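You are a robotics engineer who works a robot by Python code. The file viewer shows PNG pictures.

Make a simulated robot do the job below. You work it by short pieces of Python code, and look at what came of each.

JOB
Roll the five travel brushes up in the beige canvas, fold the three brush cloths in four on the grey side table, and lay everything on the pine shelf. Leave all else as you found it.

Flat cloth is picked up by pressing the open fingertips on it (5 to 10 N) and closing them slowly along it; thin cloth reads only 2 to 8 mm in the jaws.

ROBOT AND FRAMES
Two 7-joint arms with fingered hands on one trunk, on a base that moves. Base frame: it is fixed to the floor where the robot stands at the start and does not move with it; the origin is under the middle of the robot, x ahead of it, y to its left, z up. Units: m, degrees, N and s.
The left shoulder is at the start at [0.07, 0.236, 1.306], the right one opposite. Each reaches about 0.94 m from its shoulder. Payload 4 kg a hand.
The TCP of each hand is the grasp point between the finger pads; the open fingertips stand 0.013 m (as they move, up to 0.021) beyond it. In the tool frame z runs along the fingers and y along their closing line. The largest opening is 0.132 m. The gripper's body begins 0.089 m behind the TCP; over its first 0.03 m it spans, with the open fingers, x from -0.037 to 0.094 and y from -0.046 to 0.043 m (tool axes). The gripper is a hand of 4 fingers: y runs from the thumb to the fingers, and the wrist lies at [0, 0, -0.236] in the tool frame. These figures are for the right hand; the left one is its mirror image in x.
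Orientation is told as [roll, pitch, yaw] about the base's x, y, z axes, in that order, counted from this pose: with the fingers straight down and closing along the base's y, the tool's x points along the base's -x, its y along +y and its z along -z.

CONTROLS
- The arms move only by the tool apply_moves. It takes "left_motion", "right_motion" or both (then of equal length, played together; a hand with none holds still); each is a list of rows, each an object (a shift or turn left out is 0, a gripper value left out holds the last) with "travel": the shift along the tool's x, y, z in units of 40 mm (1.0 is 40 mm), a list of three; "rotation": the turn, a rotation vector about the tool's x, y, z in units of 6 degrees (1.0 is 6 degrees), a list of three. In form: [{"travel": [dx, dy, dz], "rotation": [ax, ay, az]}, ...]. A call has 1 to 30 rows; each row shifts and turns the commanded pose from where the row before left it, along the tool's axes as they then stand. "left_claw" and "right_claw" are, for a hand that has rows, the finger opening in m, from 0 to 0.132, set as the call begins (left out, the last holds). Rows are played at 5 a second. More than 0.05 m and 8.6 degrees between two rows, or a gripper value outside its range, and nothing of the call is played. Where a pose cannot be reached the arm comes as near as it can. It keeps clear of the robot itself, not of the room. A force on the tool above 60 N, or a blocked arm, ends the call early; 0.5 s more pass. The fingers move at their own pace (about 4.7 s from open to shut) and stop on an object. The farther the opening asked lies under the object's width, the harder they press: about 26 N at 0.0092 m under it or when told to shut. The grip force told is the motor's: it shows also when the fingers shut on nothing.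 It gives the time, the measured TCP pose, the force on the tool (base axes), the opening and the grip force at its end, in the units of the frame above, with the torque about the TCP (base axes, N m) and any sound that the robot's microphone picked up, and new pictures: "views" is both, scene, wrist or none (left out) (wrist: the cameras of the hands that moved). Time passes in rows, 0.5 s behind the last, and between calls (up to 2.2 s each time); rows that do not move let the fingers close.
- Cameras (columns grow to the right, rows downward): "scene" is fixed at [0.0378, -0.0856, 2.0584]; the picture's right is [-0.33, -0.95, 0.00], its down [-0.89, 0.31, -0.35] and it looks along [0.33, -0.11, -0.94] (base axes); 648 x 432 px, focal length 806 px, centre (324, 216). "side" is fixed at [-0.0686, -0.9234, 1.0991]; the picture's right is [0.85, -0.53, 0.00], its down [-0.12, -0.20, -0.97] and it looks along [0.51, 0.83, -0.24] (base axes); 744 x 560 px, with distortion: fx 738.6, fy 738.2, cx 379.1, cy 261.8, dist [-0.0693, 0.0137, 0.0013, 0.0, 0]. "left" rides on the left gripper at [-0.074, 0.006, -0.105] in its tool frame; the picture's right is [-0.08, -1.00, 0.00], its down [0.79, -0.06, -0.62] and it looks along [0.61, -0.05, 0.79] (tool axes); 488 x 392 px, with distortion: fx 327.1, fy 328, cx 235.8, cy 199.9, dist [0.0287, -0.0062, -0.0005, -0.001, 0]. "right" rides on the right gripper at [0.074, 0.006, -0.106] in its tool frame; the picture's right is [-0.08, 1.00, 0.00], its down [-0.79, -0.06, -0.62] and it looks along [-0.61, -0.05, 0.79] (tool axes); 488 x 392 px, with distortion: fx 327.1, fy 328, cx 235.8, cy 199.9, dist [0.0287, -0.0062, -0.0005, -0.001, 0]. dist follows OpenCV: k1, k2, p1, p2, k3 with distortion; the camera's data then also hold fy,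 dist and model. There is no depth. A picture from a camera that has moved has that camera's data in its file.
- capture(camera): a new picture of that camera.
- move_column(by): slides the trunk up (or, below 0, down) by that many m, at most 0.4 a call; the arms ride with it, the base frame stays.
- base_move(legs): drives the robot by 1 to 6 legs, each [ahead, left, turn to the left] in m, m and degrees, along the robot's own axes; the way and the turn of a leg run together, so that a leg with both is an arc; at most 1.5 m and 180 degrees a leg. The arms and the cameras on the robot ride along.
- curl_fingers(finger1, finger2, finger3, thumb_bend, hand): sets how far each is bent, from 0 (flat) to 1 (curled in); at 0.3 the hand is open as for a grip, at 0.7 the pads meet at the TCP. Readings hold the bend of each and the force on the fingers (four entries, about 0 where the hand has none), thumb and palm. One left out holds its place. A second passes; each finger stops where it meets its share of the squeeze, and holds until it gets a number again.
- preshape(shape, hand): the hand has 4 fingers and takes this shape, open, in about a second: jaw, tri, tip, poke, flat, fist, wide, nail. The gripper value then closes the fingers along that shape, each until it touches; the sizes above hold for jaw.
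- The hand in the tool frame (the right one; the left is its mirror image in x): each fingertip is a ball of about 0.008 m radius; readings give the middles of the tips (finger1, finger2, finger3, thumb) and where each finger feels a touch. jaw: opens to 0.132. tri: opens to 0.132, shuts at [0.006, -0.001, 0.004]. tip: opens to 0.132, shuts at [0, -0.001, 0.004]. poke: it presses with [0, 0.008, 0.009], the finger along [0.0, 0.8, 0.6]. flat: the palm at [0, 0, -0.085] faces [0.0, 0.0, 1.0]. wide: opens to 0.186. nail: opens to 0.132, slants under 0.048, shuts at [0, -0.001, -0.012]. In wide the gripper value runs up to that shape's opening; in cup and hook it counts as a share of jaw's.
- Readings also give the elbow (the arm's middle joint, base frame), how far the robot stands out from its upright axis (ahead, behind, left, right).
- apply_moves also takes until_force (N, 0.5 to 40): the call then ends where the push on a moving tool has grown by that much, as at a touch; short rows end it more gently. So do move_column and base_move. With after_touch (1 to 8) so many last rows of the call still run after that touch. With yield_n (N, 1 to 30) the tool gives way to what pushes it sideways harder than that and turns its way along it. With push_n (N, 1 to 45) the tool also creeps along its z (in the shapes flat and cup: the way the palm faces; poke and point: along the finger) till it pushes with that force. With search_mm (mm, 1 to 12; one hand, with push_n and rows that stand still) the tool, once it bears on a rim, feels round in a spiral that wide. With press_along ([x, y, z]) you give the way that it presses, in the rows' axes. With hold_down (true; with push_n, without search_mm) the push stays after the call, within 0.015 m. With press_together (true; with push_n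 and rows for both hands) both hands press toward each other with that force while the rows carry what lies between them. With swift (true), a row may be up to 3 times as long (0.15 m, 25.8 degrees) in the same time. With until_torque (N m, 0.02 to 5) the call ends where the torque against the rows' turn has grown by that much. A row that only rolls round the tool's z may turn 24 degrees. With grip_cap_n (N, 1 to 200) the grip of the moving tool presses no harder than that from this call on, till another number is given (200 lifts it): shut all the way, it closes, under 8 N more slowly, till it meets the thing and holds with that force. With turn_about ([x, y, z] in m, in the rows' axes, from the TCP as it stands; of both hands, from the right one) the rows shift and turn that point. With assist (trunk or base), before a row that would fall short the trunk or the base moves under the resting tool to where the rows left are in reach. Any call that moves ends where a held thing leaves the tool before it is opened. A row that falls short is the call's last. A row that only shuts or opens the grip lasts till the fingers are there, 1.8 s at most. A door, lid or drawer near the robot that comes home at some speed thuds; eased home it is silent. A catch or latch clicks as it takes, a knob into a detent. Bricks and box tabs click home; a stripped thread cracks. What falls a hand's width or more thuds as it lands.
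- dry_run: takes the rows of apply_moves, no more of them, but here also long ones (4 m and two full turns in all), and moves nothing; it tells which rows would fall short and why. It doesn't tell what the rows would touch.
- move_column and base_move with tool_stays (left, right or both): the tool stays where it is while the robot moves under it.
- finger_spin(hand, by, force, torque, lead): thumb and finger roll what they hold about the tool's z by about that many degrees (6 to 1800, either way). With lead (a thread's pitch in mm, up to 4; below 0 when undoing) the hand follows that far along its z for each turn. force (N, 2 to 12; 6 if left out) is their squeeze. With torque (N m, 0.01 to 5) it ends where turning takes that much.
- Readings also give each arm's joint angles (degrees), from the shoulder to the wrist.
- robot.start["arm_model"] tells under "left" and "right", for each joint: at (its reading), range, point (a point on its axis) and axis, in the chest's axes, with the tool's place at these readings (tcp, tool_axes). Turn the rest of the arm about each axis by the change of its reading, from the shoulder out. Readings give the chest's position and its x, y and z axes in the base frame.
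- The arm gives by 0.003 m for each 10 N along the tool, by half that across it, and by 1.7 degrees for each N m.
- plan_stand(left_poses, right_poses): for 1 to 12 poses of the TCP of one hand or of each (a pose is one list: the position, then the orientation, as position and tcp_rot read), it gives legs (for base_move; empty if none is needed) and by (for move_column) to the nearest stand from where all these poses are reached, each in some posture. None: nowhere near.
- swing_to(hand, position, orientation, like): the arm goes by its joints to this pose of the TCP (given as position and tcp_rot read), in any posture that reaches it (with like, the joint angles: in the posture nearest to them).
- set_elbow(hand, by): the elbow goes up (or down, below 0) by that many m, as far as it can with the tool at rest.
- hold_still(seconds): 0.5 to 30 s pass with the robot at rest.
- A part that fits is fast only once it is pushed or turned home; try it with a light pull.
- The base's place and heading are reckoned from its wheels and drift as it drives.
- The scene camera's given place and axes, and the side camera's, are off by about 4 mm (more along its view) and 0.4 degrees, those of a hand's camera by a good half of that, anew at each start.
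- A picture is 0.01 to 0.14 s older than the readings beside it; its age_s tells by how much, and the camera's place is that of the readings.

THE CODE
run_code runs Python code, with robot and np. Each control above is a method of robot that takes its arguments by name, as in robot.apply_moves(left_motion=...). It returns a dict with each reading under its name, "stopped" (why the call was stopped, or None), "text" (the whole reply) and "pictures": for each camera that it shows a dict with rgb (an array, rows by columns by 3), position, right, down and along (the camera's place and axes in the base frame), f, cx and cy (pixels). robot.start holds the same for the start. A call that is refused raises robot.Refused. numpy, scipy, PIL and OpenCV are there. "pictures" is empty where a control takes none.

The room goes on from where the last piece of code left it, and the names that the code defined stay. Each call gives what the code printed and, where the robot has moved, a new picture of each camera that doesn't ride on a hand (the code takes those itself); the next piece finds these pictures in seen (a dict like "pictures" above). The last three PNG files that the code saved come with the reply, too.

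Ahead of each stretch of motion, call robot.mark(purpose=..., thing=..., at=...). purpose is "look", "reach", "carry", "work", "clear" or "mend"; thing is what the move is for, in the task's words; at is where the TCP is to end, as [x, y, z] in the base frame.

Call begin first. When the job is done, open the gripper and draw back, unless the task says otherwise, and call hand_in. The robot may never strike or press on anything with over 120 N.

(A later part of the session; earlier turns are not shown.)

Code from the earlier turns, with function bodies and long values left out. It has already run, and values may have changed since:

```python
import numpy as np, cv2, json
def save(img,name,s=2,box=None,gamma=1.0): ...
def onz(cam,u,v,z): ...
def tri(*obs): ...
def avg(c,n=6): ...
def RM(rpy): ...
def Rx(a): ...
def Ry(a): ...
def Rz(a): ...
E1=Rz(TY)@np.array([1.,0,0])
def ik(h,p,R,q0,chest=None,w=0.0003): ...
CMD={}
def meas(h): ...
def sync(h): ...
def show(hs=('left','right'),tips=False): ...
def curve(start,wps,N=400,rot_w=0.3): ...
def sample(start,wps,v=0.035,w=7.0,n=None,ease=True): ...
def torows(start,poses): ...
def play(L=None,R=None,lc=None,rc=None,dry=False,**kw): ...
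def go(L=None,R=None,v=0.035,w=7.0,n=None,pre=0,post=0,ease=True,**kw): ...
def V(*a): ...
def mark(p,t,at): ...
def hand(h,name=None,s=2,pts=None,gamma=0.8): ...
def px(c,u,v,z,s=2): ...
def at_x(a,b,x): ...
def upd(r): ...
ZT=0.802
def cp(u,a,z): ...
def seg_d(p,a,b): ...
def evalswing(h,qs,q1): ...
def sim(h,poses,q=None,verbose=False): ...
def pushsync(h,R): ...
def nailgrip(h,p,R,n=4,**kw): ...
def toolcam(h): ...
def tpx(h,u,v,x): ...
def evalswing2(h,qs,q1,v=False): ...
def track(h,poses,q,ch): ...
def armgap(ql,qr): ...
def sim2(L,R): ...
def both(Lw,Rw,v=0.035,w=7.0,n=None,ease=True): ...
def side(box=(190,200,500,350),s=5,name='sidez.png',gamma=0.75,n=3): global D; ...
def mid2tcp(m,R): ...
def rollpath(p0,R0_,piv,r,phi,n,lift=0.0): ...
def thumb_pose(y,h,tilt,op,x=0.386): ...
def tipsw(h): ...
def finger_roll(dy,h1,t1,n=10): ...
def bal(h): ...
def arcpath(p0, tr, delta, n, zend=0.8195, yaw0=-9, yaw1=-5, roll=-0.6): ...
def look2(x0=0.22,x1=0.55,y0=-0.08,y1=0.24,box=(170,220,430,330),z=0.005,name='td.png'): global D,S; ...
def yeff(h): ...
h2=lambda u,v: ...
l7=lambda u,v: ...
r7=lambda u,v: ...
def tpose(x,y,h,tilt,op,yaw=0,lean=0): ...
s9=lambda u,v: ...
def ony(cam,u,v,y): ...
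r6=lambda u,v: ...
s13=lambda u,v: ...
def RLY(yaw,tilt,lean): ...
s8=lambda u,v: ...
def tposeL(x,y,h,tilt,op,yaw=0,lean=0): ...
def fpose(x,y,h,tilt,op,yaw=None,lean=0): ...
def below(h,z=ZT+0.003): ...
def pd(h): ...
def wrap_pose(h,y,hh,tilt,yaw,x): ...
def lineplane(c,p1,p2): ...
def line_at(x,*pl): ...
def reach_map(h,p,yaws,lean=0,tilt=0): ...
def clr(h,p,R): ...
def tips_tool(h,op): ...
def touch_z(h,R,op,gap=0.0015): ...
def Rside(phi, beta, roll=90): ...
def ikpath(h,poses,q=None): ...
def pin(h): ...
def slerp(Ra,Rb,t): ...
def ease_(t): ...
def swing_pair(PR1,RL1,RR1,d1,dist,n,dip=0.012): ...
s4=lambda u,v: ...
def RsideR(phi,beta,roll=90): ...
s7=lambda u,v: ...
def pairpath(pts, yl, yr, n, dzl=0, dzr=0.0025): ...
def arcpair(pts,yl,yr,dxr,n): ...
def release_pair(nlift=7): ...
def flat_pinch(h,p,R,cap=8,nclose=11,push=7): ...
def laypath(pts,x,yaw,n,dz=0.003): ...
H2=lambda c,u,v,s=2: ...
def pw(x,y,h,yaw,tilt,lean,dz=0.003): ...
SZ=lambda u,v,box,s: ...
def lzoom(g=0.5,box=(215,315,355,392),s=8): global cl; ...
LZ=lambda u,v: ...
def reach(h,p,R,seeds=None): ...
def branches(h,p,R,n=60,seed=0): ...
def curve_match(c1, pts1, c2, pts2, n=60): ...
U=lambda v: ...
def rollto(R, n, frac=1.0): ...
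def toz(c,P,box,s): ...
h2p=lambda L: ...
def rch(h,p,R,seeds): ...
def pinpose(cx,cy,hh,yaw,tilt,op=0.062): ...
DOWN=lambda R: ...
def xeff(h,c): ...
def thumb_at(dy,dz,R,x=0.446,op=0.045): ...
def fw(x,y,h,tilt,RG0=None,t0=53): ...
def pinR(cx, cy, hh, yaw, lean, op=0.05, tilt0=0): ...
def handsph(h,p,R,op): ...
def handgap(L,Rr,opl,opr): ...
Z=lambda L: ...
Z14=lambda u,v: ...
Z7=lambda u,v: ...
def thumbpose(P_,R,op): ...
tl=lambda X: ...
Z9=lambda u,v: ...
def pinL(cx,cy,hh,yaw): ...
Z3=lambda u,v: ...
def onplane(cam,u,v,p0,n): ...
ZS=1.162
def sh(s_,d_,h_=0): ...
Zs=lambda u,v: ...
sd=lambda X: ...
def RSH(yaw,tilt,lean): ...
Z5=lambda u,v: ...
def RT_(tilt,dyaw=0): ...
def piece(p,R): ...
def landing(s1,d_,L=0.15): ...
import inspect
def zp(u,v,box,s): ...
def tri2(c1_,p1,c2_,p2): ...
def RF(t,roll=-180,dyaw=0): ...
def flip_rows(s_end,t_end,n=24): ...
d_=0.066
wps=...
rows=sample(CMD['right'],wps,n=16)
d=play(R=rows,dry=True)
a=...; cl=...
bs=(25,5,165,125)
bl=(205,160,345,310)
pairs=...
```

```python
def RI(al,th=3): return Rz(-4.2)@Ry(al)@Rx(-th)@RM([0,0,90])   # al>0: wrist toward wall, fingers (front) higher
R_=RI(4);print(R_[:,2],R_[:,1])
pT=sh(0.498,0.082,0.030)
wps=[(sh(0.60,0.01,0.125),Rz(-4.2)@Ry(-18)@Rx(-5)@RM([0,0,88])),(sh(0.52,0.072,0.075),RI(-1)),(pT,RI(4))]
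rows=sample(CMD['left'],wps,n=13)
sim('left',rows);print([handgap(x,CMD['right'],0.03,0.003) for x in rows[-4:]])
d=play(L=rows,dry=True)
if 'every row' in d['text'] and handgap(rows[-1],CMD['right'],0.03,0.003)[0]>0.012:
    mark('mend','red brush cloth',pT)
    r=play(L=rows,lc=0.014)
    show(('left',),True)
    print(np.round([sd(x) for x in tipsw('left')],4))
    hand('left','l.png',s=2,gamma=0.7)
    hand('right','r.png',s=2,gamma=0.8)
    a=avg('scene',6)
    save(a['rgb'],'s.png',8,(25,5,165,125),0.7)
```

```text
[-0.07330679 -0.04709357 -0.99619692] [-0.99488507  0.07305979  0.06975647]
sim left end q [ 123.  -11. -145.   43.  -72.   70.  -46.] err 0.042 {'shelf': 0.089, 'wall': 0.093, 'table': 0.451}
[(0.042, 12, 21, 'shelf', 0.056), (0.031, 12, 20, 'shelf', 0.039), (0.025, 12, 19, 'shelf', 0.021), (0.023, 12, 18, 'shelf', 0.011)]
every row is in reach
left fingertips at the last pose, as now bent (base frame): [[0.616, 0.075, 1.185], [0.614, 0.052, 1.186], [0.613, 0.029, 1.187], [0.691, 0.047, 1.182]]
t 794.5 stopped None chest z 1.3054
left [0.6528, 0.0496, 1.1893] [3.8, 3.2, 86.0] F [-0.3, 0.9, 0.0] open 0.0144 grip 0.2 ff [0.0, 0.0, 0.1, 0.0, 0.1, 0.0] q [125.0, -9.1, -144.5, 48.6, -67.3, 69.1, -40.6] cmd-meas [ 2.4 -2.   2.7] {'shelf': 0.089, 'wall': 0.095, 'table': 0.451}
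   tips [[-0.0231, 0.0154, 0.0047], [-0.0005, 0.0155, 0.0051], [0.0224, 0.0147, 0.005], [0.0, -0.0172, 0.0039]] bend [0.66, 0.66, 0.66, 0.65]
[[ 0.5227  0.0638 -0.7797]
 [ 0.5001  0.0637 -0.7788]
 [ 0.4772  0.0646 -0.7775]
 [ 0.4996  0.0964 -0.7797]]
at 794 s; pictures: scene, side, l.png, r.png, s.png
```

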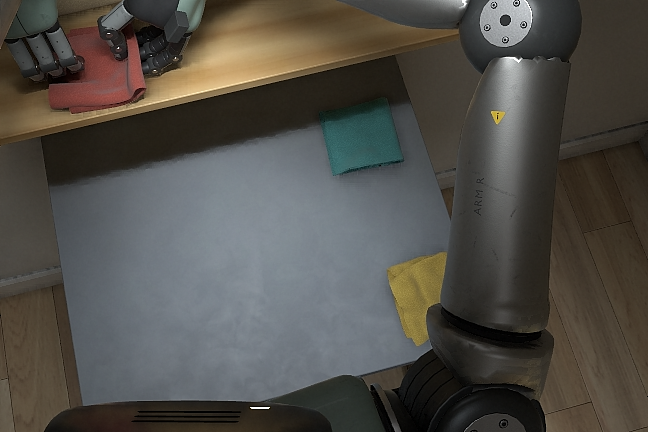

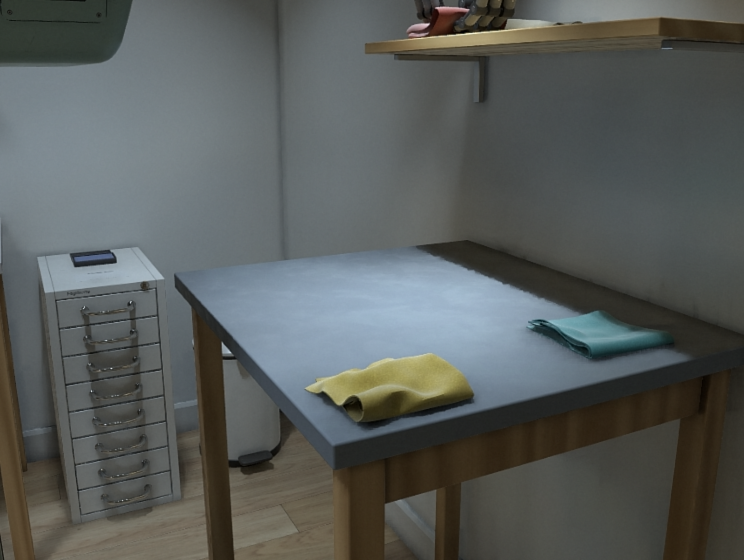

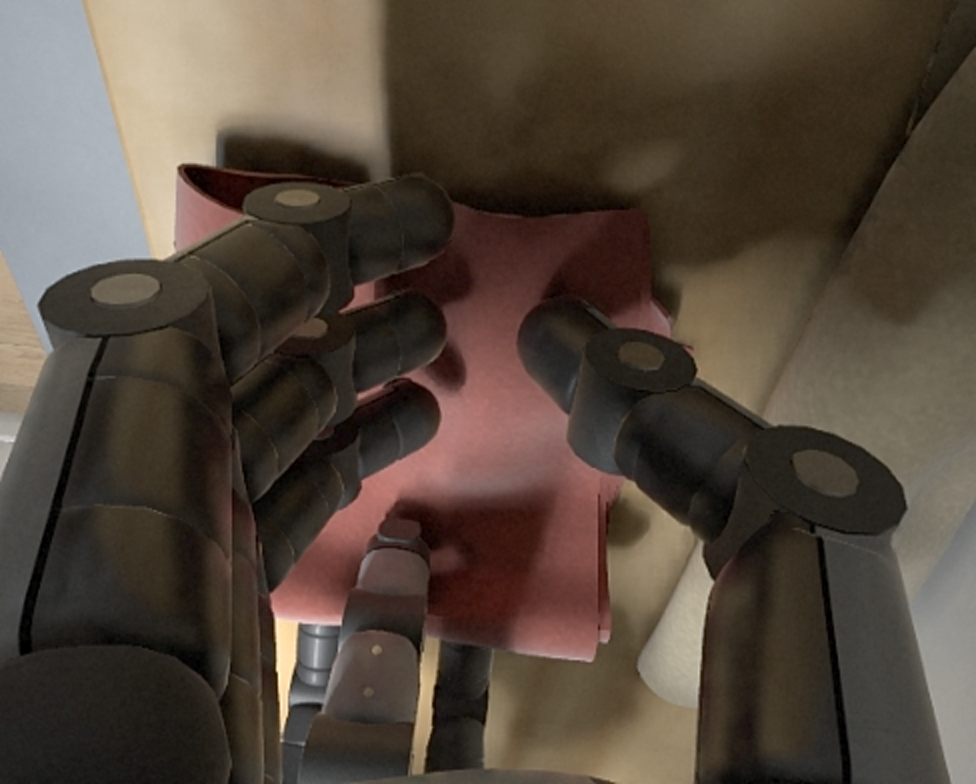

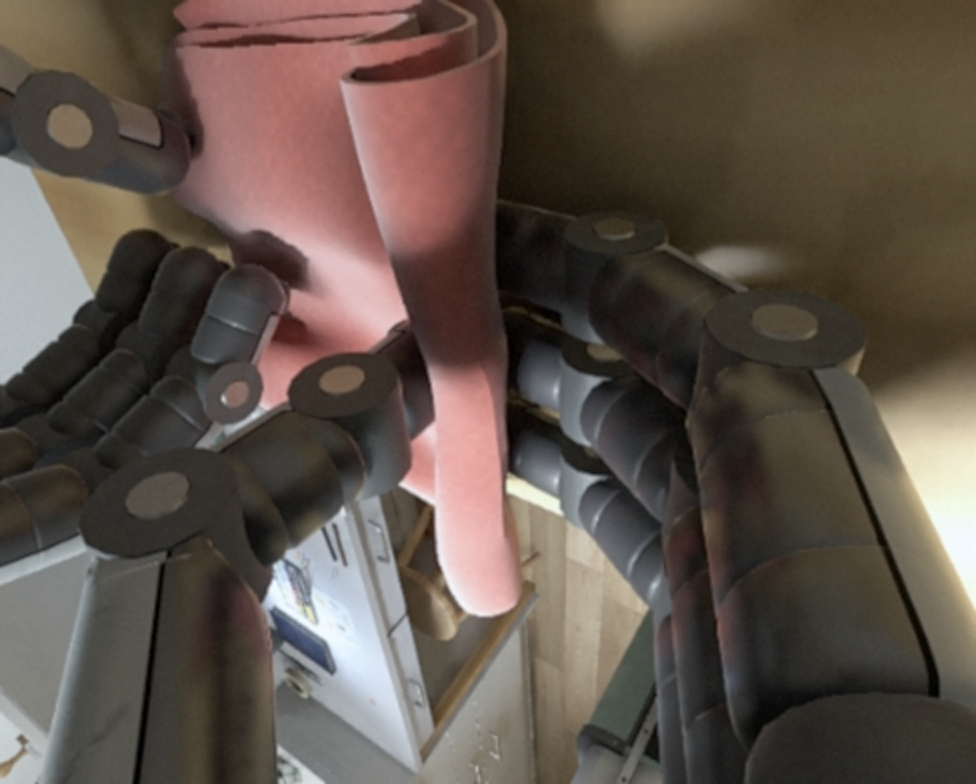

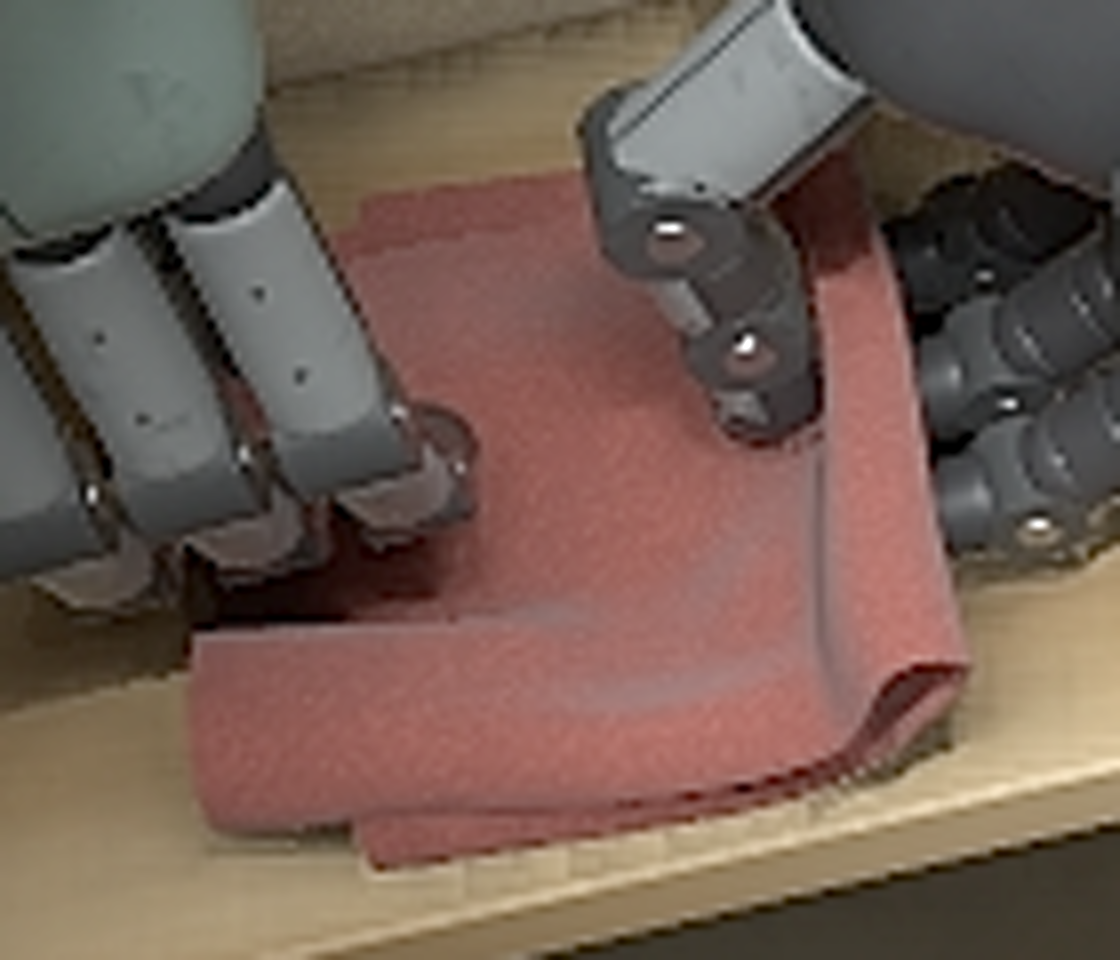

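```python
def tipsS(h): return np.round([sd(x+V(0,0,ZT)) for x in tipsw(h)],4)
mark('work','red brush cloth',sh(0.488,0.055,0.016))
rows=sample(CMD['left'],[(sh(0.488,0.083,0.020),RI(5))],n=3,ease=False)
r=play(L=rows+[rows[-1]]*4,push_n=2.5,press_along=DOWN(rows[-1][1]))
show(('left',),True);print(tipsS('left'))
hand('left','l.png',s=2,gamma=0.7)
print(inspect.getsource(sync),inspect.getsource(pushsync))
```

```text
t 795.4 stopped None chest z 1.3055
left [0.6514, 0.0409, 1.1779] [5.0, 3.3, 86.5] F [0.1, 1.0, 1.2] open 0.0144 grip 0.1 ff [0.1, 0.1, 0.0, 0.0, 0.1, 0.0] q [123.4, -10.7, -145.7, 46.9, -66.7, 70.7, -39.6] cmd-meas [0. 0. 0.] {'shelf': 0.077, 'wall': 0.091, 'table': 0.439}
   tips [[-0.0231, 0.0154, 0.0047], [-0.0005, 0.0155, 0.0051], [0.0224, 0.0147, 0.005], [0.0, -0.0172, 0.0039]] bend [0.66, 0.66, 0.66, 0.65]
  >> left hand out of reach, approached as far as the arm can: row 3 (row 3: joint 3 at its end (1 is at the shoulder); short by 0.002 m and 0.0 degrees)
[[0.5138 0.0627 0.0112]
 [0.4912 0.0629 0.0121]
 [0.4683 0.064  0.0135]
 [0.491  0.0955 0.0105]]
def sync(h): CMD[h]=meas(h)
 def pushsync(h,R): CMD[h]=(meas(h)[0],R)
at 795 s; pictures: scene, side, l.png
```

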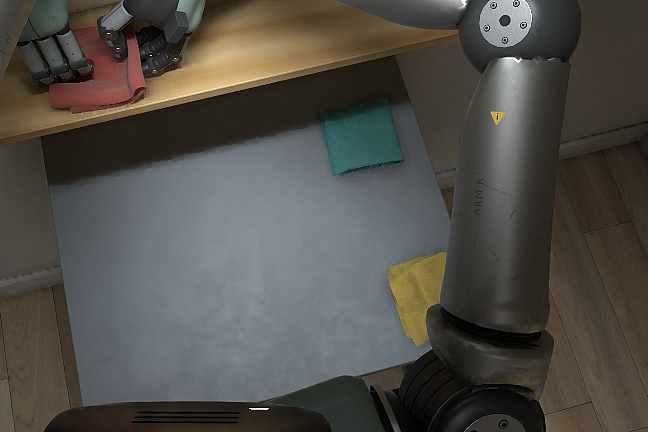

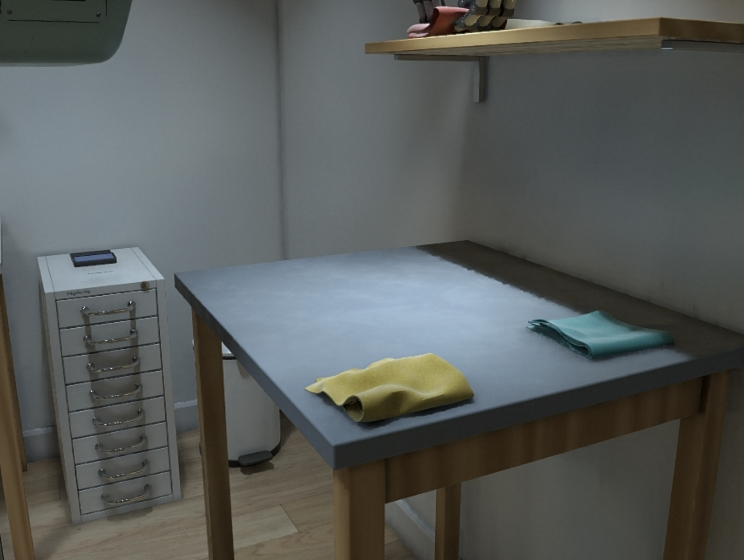

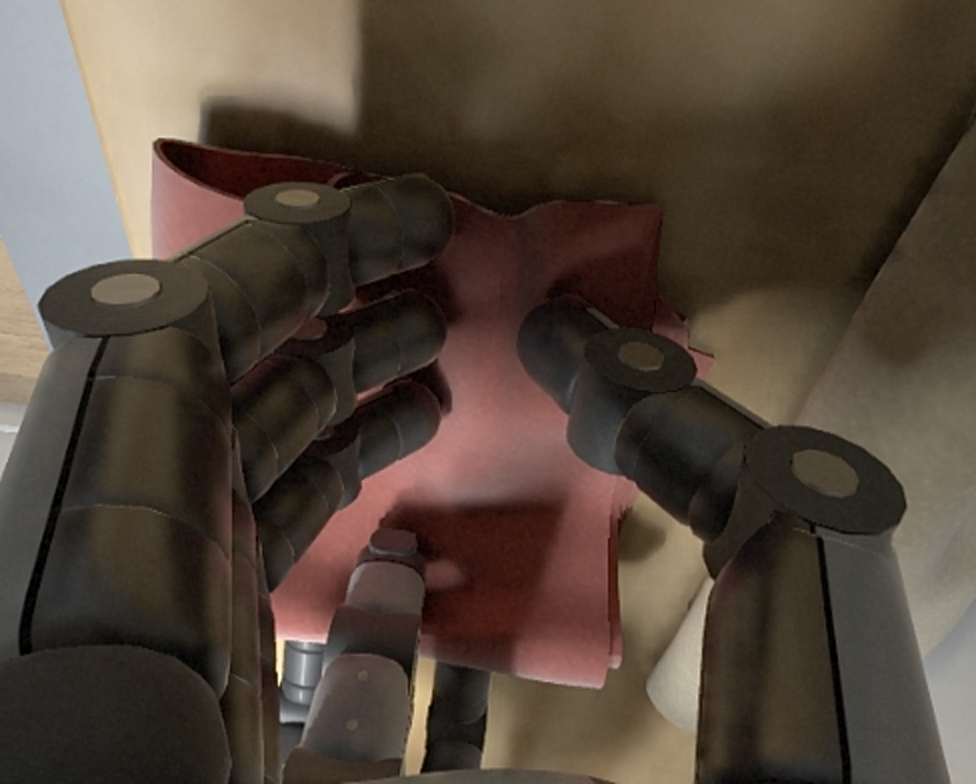

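```python
p0,R0_=CMD['left']
for th,al in ((3,2.7),(4,2.5),(5,2.5),(6,2.5)):
    Rr=RI(al,th)
    rows=sample(CMD['left'],[(p0-0.027*E1,Rr)],n=10,ease=False)
    print(th,al);q=sim('left',rows);d=play(L=rows,dry=True)
```

```text
3 2.7
sim left end q [ 124.   -3. -129.   58.  -75.   54.  -39.] err 0.004 {'shelf': 0.075, 'wall': 0.091, 'table': 0.437}
every row is in reach
left fingertips at the last pose, as now bent (base frame): [[0.612, 0.067, 1.172], [0.61, 0.044, 1.173], [0.609, 0.021, 1.174], [0.642, 0.041, 1.174]]
4 2.5
sim left end q [ 124.   -1. -128.   59.  -74.   53.  -39.] err 0.002 {'shelf': 0.075, 'wall': 0.091, 'table': 0.437}
every row is in reach
left fingertips at the last pose, as now bent (base frame): [[0.612, 0.067, 1.171], [0.61, 0.044, 1.173], [0.609, 0.021, 1.174], [0.642, 0.041, 1.174]]
5 2.5
sim left end q [ 124.   -0. -127.   59.  -74.   53.  -38.] err 0.001 {'shelf': 0.075, 'wall': 0.091, 'table': 0.437}
every row is in reach
left fingertips at the last pose, as now bent (base frame): [[0.612, 0.066, 1.171], [0.61, 0.044, 1.173], [0.609, 0.021, 1.175], [0.642, 0.041, 1.174]]
6 2.5
sim left end q [ 124.    1. -127.   60.  -72.   53.  -37.] err 0.0 {'shelf': 0.075, 'wall': 0.091, 'table': 0.437}
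every row is in reach
left fingertips at the last pose, as now bent (base frame): [[0.612, 0.066, 1.171], [0.61, 0.043, 1.173], [0.609, 0.021, 1.175], [0.642, 0.041, 1.174]]
at 795 s; pictures: scene, side
```

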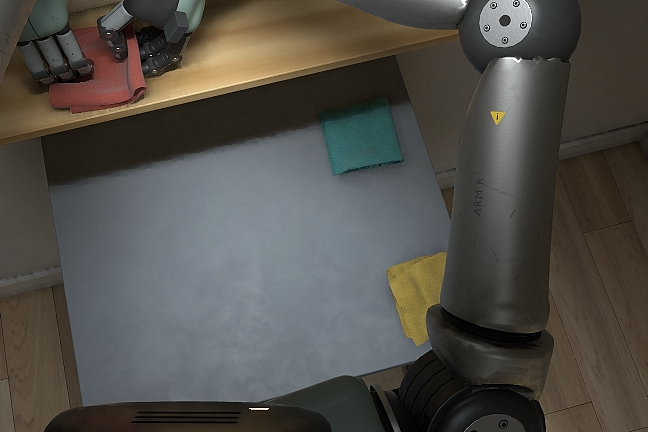

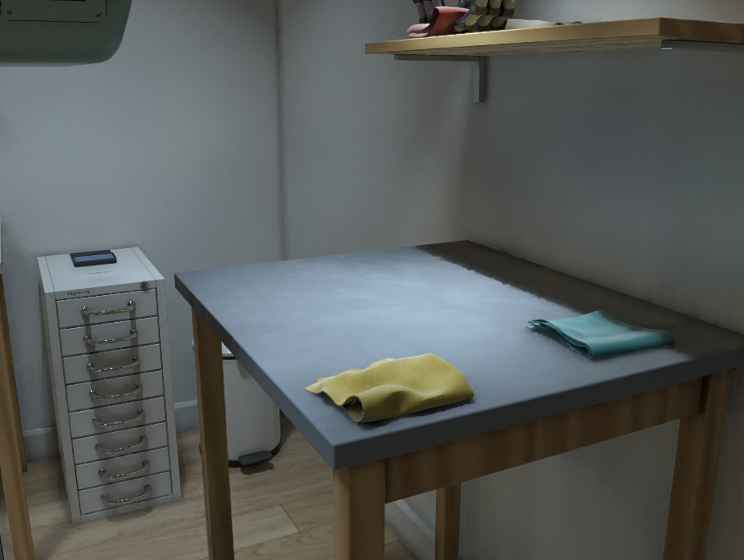

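```python
Rr=RI(2.8,4)
rows=sample(CMD['left'],[(p0-0.0265*E1-V(0,0,0.0005),Rr)],n=9,ease=False)
r=play(L=rows+[rows[-1]]*2,lc=0.067,push_n=3,press_along=DOWN(Rr))
show(('left',),True);print(tipsS('left'))
hand('left','l.png',s=2,gamma=0.7)
hand('right','r.png',s=2,gamma=0.8)
a=avg('scene',6)
save(a['rgb'],'s.png',8,(15,5,165,135),0.7)
```

```text
t 797.9 stopped None chest z 1.3054
left [0.6255, 0.0419, 1.1764] [2.6, 4.0, 86.0] F [0.7, 0.9, 2.7] open 0.0516 grip 0.8 ff [0.0, 0.0, 0.0, 0.0, 0.0, 0.0] q [126.0, -0.6, -130.2, 61.8, -70.1, 54.3, -34.9] cmd-meas [0. 0. 0.] {'shelf': 0.076, 'wall': 0.127, 'table': 0.438}
   tips [[-0.0231, 0.0308, 0.0043], [-0.0001, 0.0305, 0.0053], [0.023, 0.0311, 0.006], [-0.0002, -0.0384, 0.0033]] bend [0.56, 0.57, 0.56, 0.52]
[[0.5129 0.0218 0.0099]
 [0.4899 0.0222 0.0105]
 [0.4668 0.0216 0.0114]
 [0.4902 0.091  0.0094]]
at 798 s; pictures: scene, side, l.png, r.png, s.png
```

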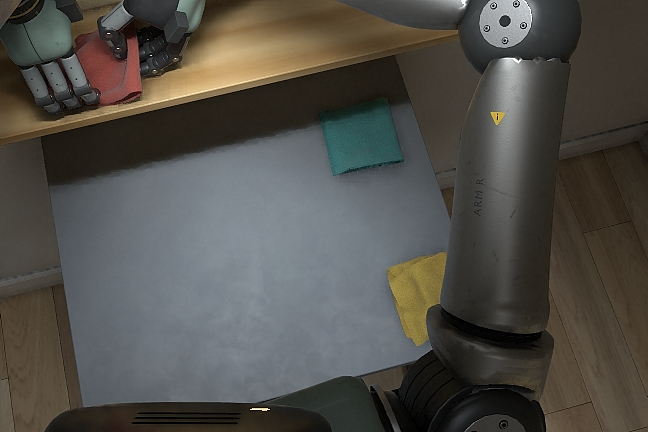

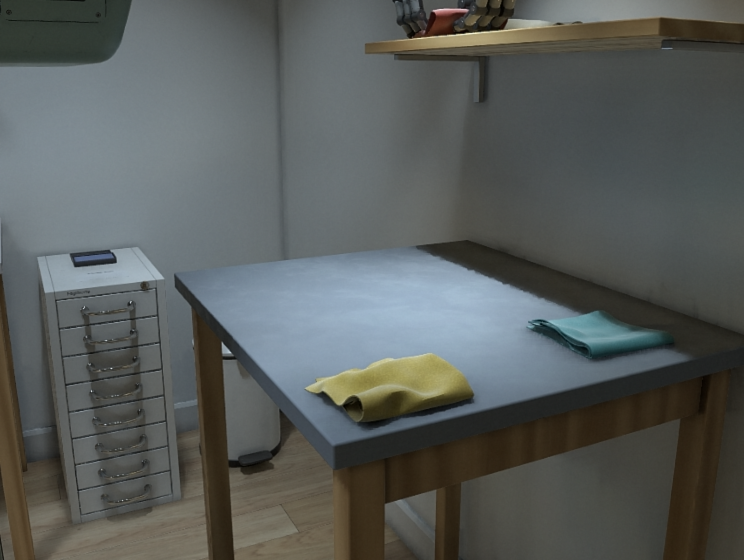

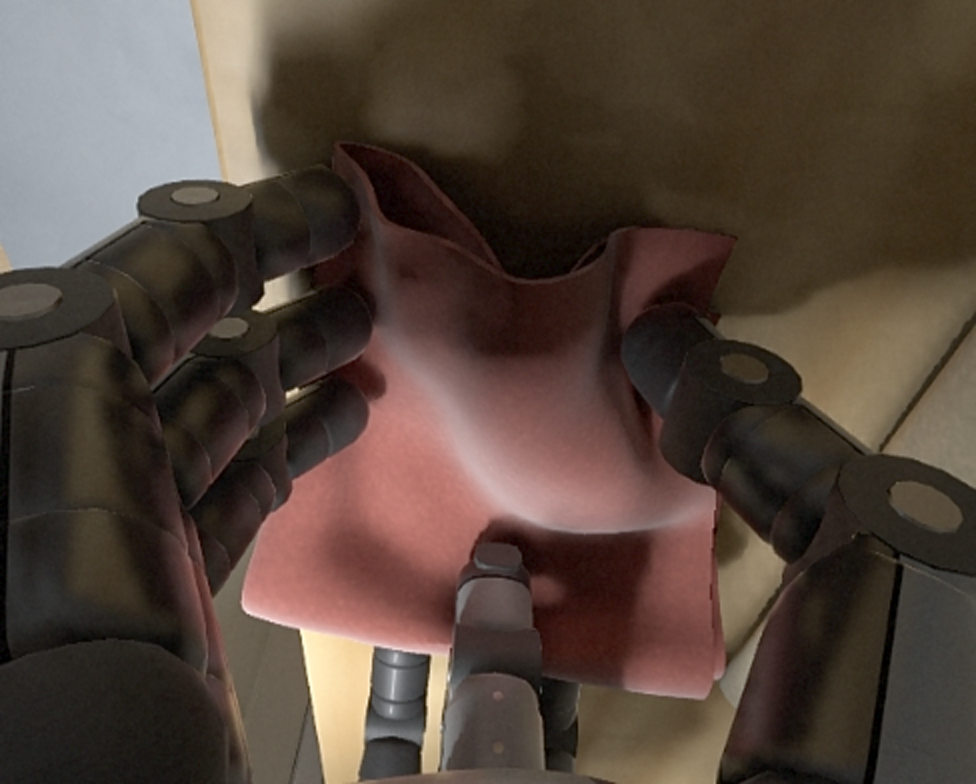

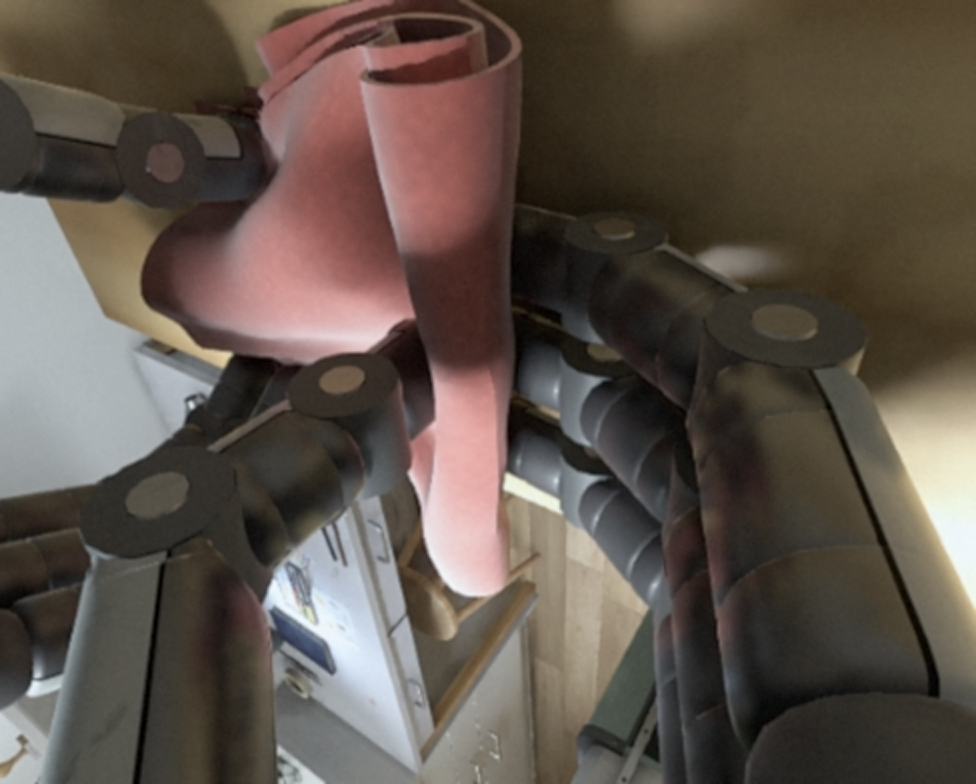

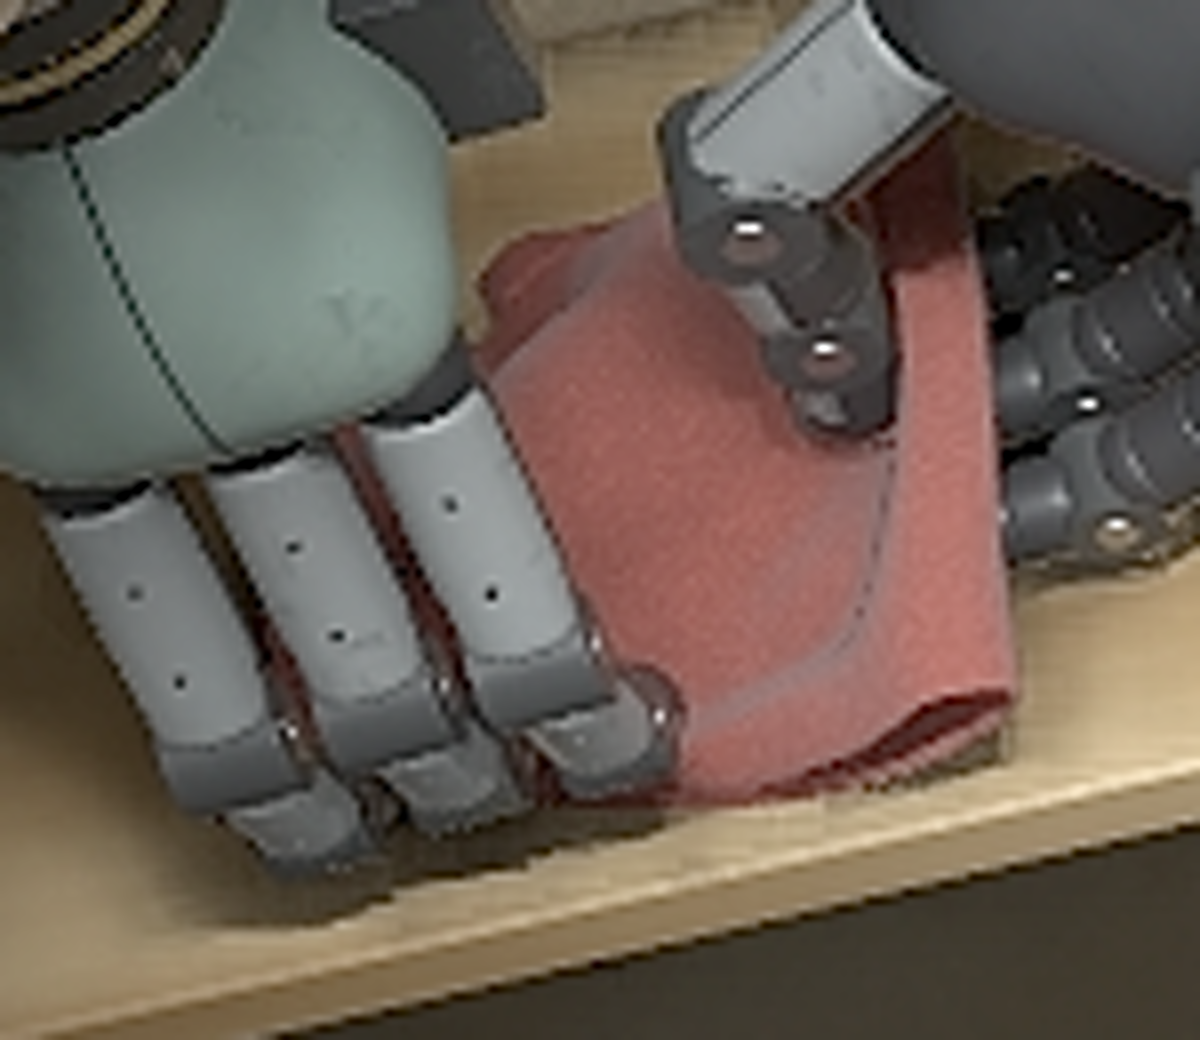

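```python
print(r['text'])
r2=robot.capture(camera='left');print({k:v for k,v in r2.items() if k not in('pictures','text')})
cl=avg('left',6);save(cl['rgb'],'l.png',4,(100,40,400,360),0.55)
side((380,0,540,55),8,n=6)
```

```text
time_s: 797.9
left_position: [0.6255, 0.0419, 1.1764]
left_tcp_rot: [2.6, 4.0, 86.0]
left_force: [0.7, 0.9, 2.7]
left_mean force: [0.67, 0.71, 2.8]
left_wrist_torque: [-0.18, -0.08, 0.04]
left_opening: 0.0516
left_grasp_force: 0.8
left_shape: jaw
left_bend: [0.56, 0.57, 0.56, 0.52]
left_finger forces: [0.0, 0.0, 0.0, 0.0, 0.0, 0.0]
left_fingertips: [[-0.0231, 0.0308, 0.0043], [-0.0001, 0.0305, 0.0053], [0.023, 0.0311, 0.006], [-0.0002, -0.0384, 0.0033]]
left_joint angles: [126.0, -0.6, -130.2, 61.8, -70.1, 54.3, -34.9]
left_elbow: [0.3629, 0.2081, 1.493]
right_position: [0.6316, -0.0325, 1.1873]
right_tcp_rot: [-34.8, 0.0, 175.5]
right_force: [0.2, -0.1, -0.5]
right_mean force: [-0.03, 0.04, -0.49]
right_wrist_torque: [0.07, 0.05, 0.02]
right_opening: 0.0147
right_grasp_force: 0.1
right_shape: fingers
right_bend: [0.7, 0.69, 0.7, 0.67]
right_finger forces: [0.1, 0.0, 0.1, 0.1, 0.0, 0.0]
right_fingertips: [[0.0235, 0.0075, 0.0053], [0.0005, 0.0077, 0.0076], [-0.0228, 0.0081, 0.005], [0.0001, -0.0109, 0.0027]]
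right_joint angles: [126.8, 25.6, -128.4, 85.5, -28.8, 44.9, -93.0]
right_elbow: [0.3409, -0.364, 1.4842]
left joints allow a turn about the tool's z of: [160.0, -210.0]
trunk travel left (down, up): [-0.785, 0.155]
robot x, y, heading: [0.001, -0.0015, 0.0]
stands out: [0.73, 0.29, 0.3, 0.45]
chest position: [0.0052, -0.0009, 1.3054]
chest axes: [[1.0, 0.0, -0.0041], [0.0, 1.0, 0.0007], [0.0041, -0.0007, 1.0]]
{'stopped': None, 'taken': ''}
at 798 s; pictures: l.png, sidez.png
```

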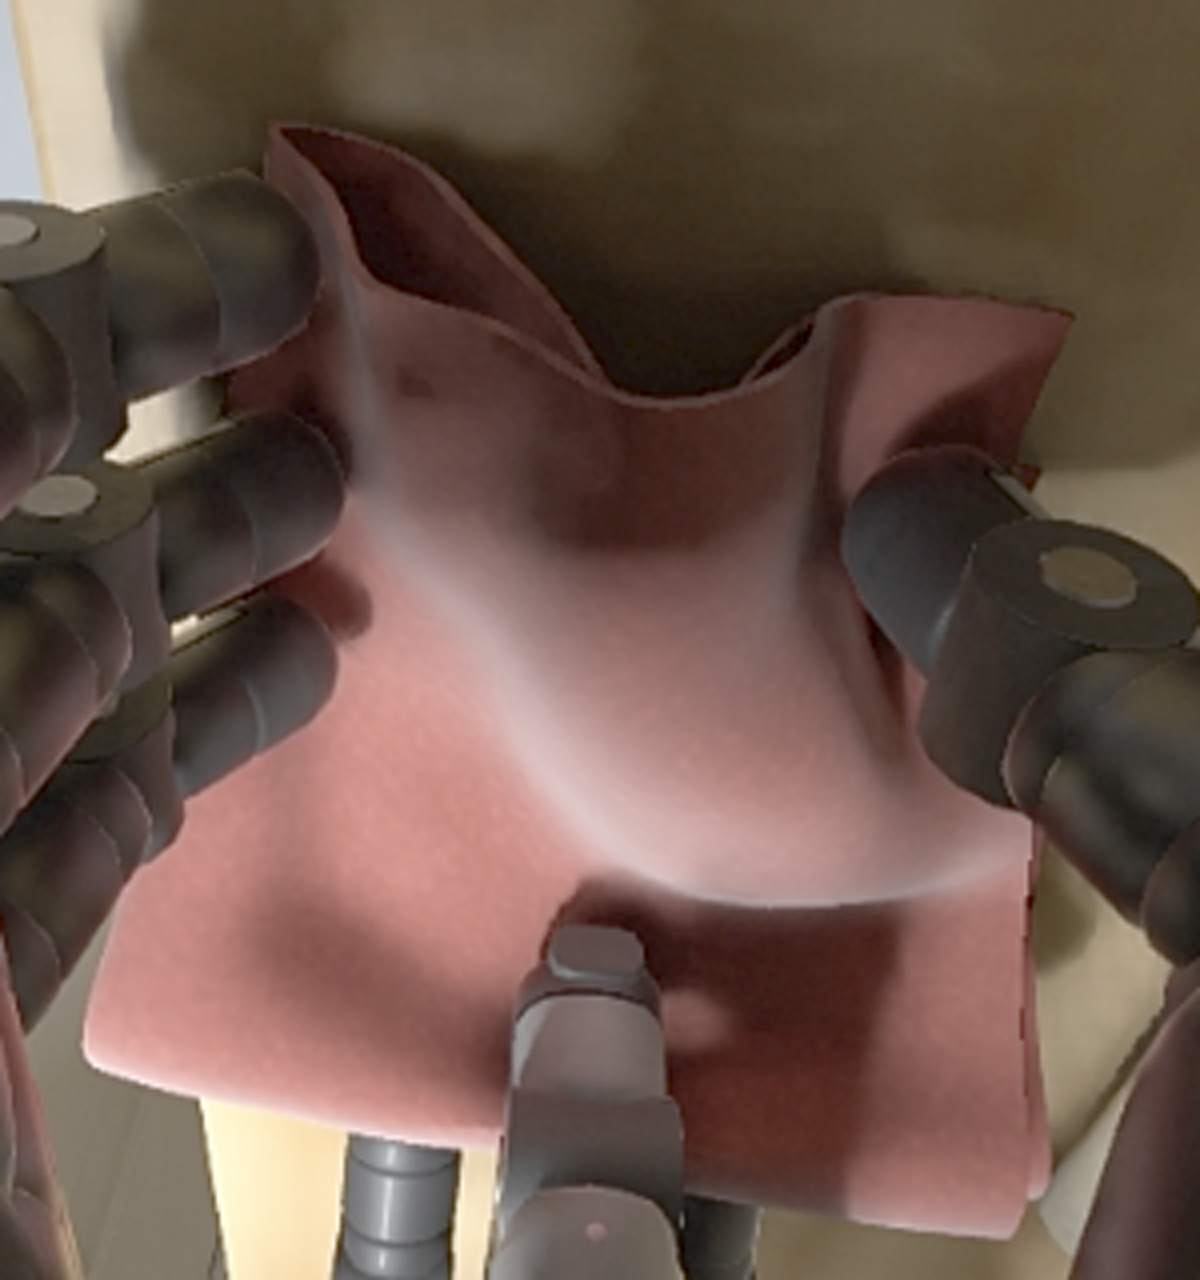

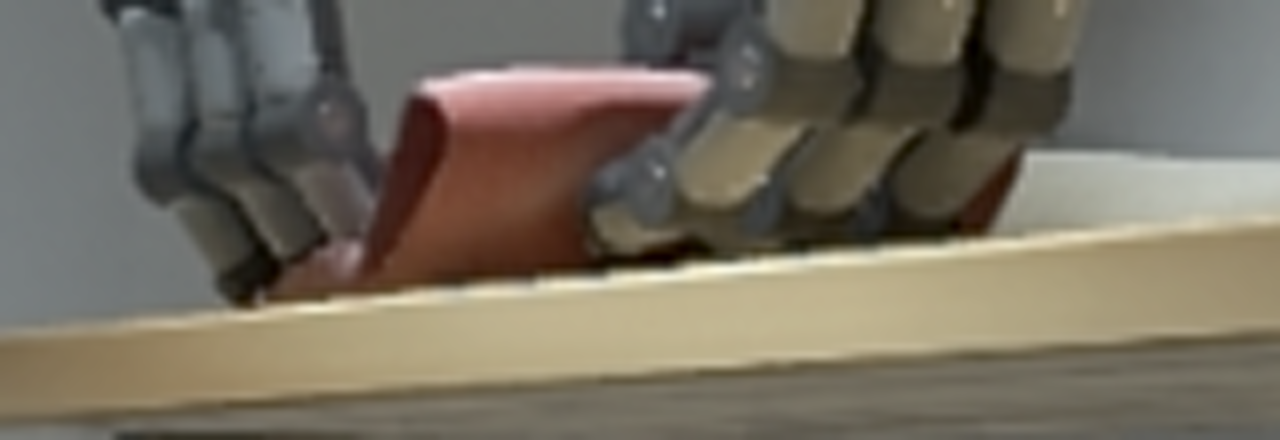

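```python
p0,R0_=CMD['left']
rows=sample(CMD['left'],[(p0+0.005*E1,R0_)],n=3,ease=False)
r=play(L=rows,lc=0.088)
show(('left',),True);print(tipsS('left'))
hand('left','l0.png',s=2,gamma=0.6)
r=upd(robot.hold_still(seconds=0.5))
show(('left',),True);print(tipsS('left'))
hand('left','l.png',s=2,gamma=0.6)
a=avg('scene',6)
save(a['rgb'],'s.png',8,(15,5,165,135),0.7)
```

```text
t 799.0 stopped None chest z 1.3052
left [0.6304, 0.0422, 1.1763] [2.6, 4.0, 86.0] F [-1.3, 0.8, 2.7] open 0.0873 grip 0.1 ff [0.0, 0.1, 0.0, 0.0, 0.0, 0.0] q [125.6, -1.7, -131.5, 59.8, -69.9, 55.6, -35.9] cmd-meas [ 0.1 -0.7  0.1] {'shelf': 0.076, 'wall': 0.122, 'table': 0.438}
   tips [[-0.023, 0.0518, 0.0061], [0.0003, 0.0521, 0.0053], [0.0237, 0.0526, 0.0048], [0.0009, -0.0566, 0.0037]] bend [0.43, 0.44, 0.44, 0.43]
[[0.5134 0.0056 0.009 ]
 [0.4901 0.0054 0.0114]
 [0.4668 0.005  0.0136]
 [0.4897 0.114  0.0081]]
t 799.6 stopped None chest z 1.3052
left [0.6308, 0.042, 1.1759] [2.5, 4.0, 86.0] F [0.2, 0.7, 2.4] open 0.0891 grip 0.0 ff [0.0, 0.1, 0.0, 0.0, 0.0, 0.0] q [125.6, -1.7, -131.5, 59.9, -69.8, 55.5, -35.8] cmd-meas [-0.3 -0.5  0.5] {'shelf': 0.075, 'wall': 0.122, 'table': 0.437}
   tips [[-0.023, 0.0518, 0.0061], [0.0003, 0.0521, 0.0053], [0.0237, 0.0526, 0.0048], [-0.0001, -0.057, 0.0031]] bend [0.43, 0.44, 0.44, 0.43]
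[[0.5131 0.006  0.0085]
 [0.4899 0.0058 0.0109]
 [0.4667 0.0054 0.0131]
 [0.4905 0.115  0.0083]]
at 800 s; pictures: scene, side, l0.png, l.png, s.png
```

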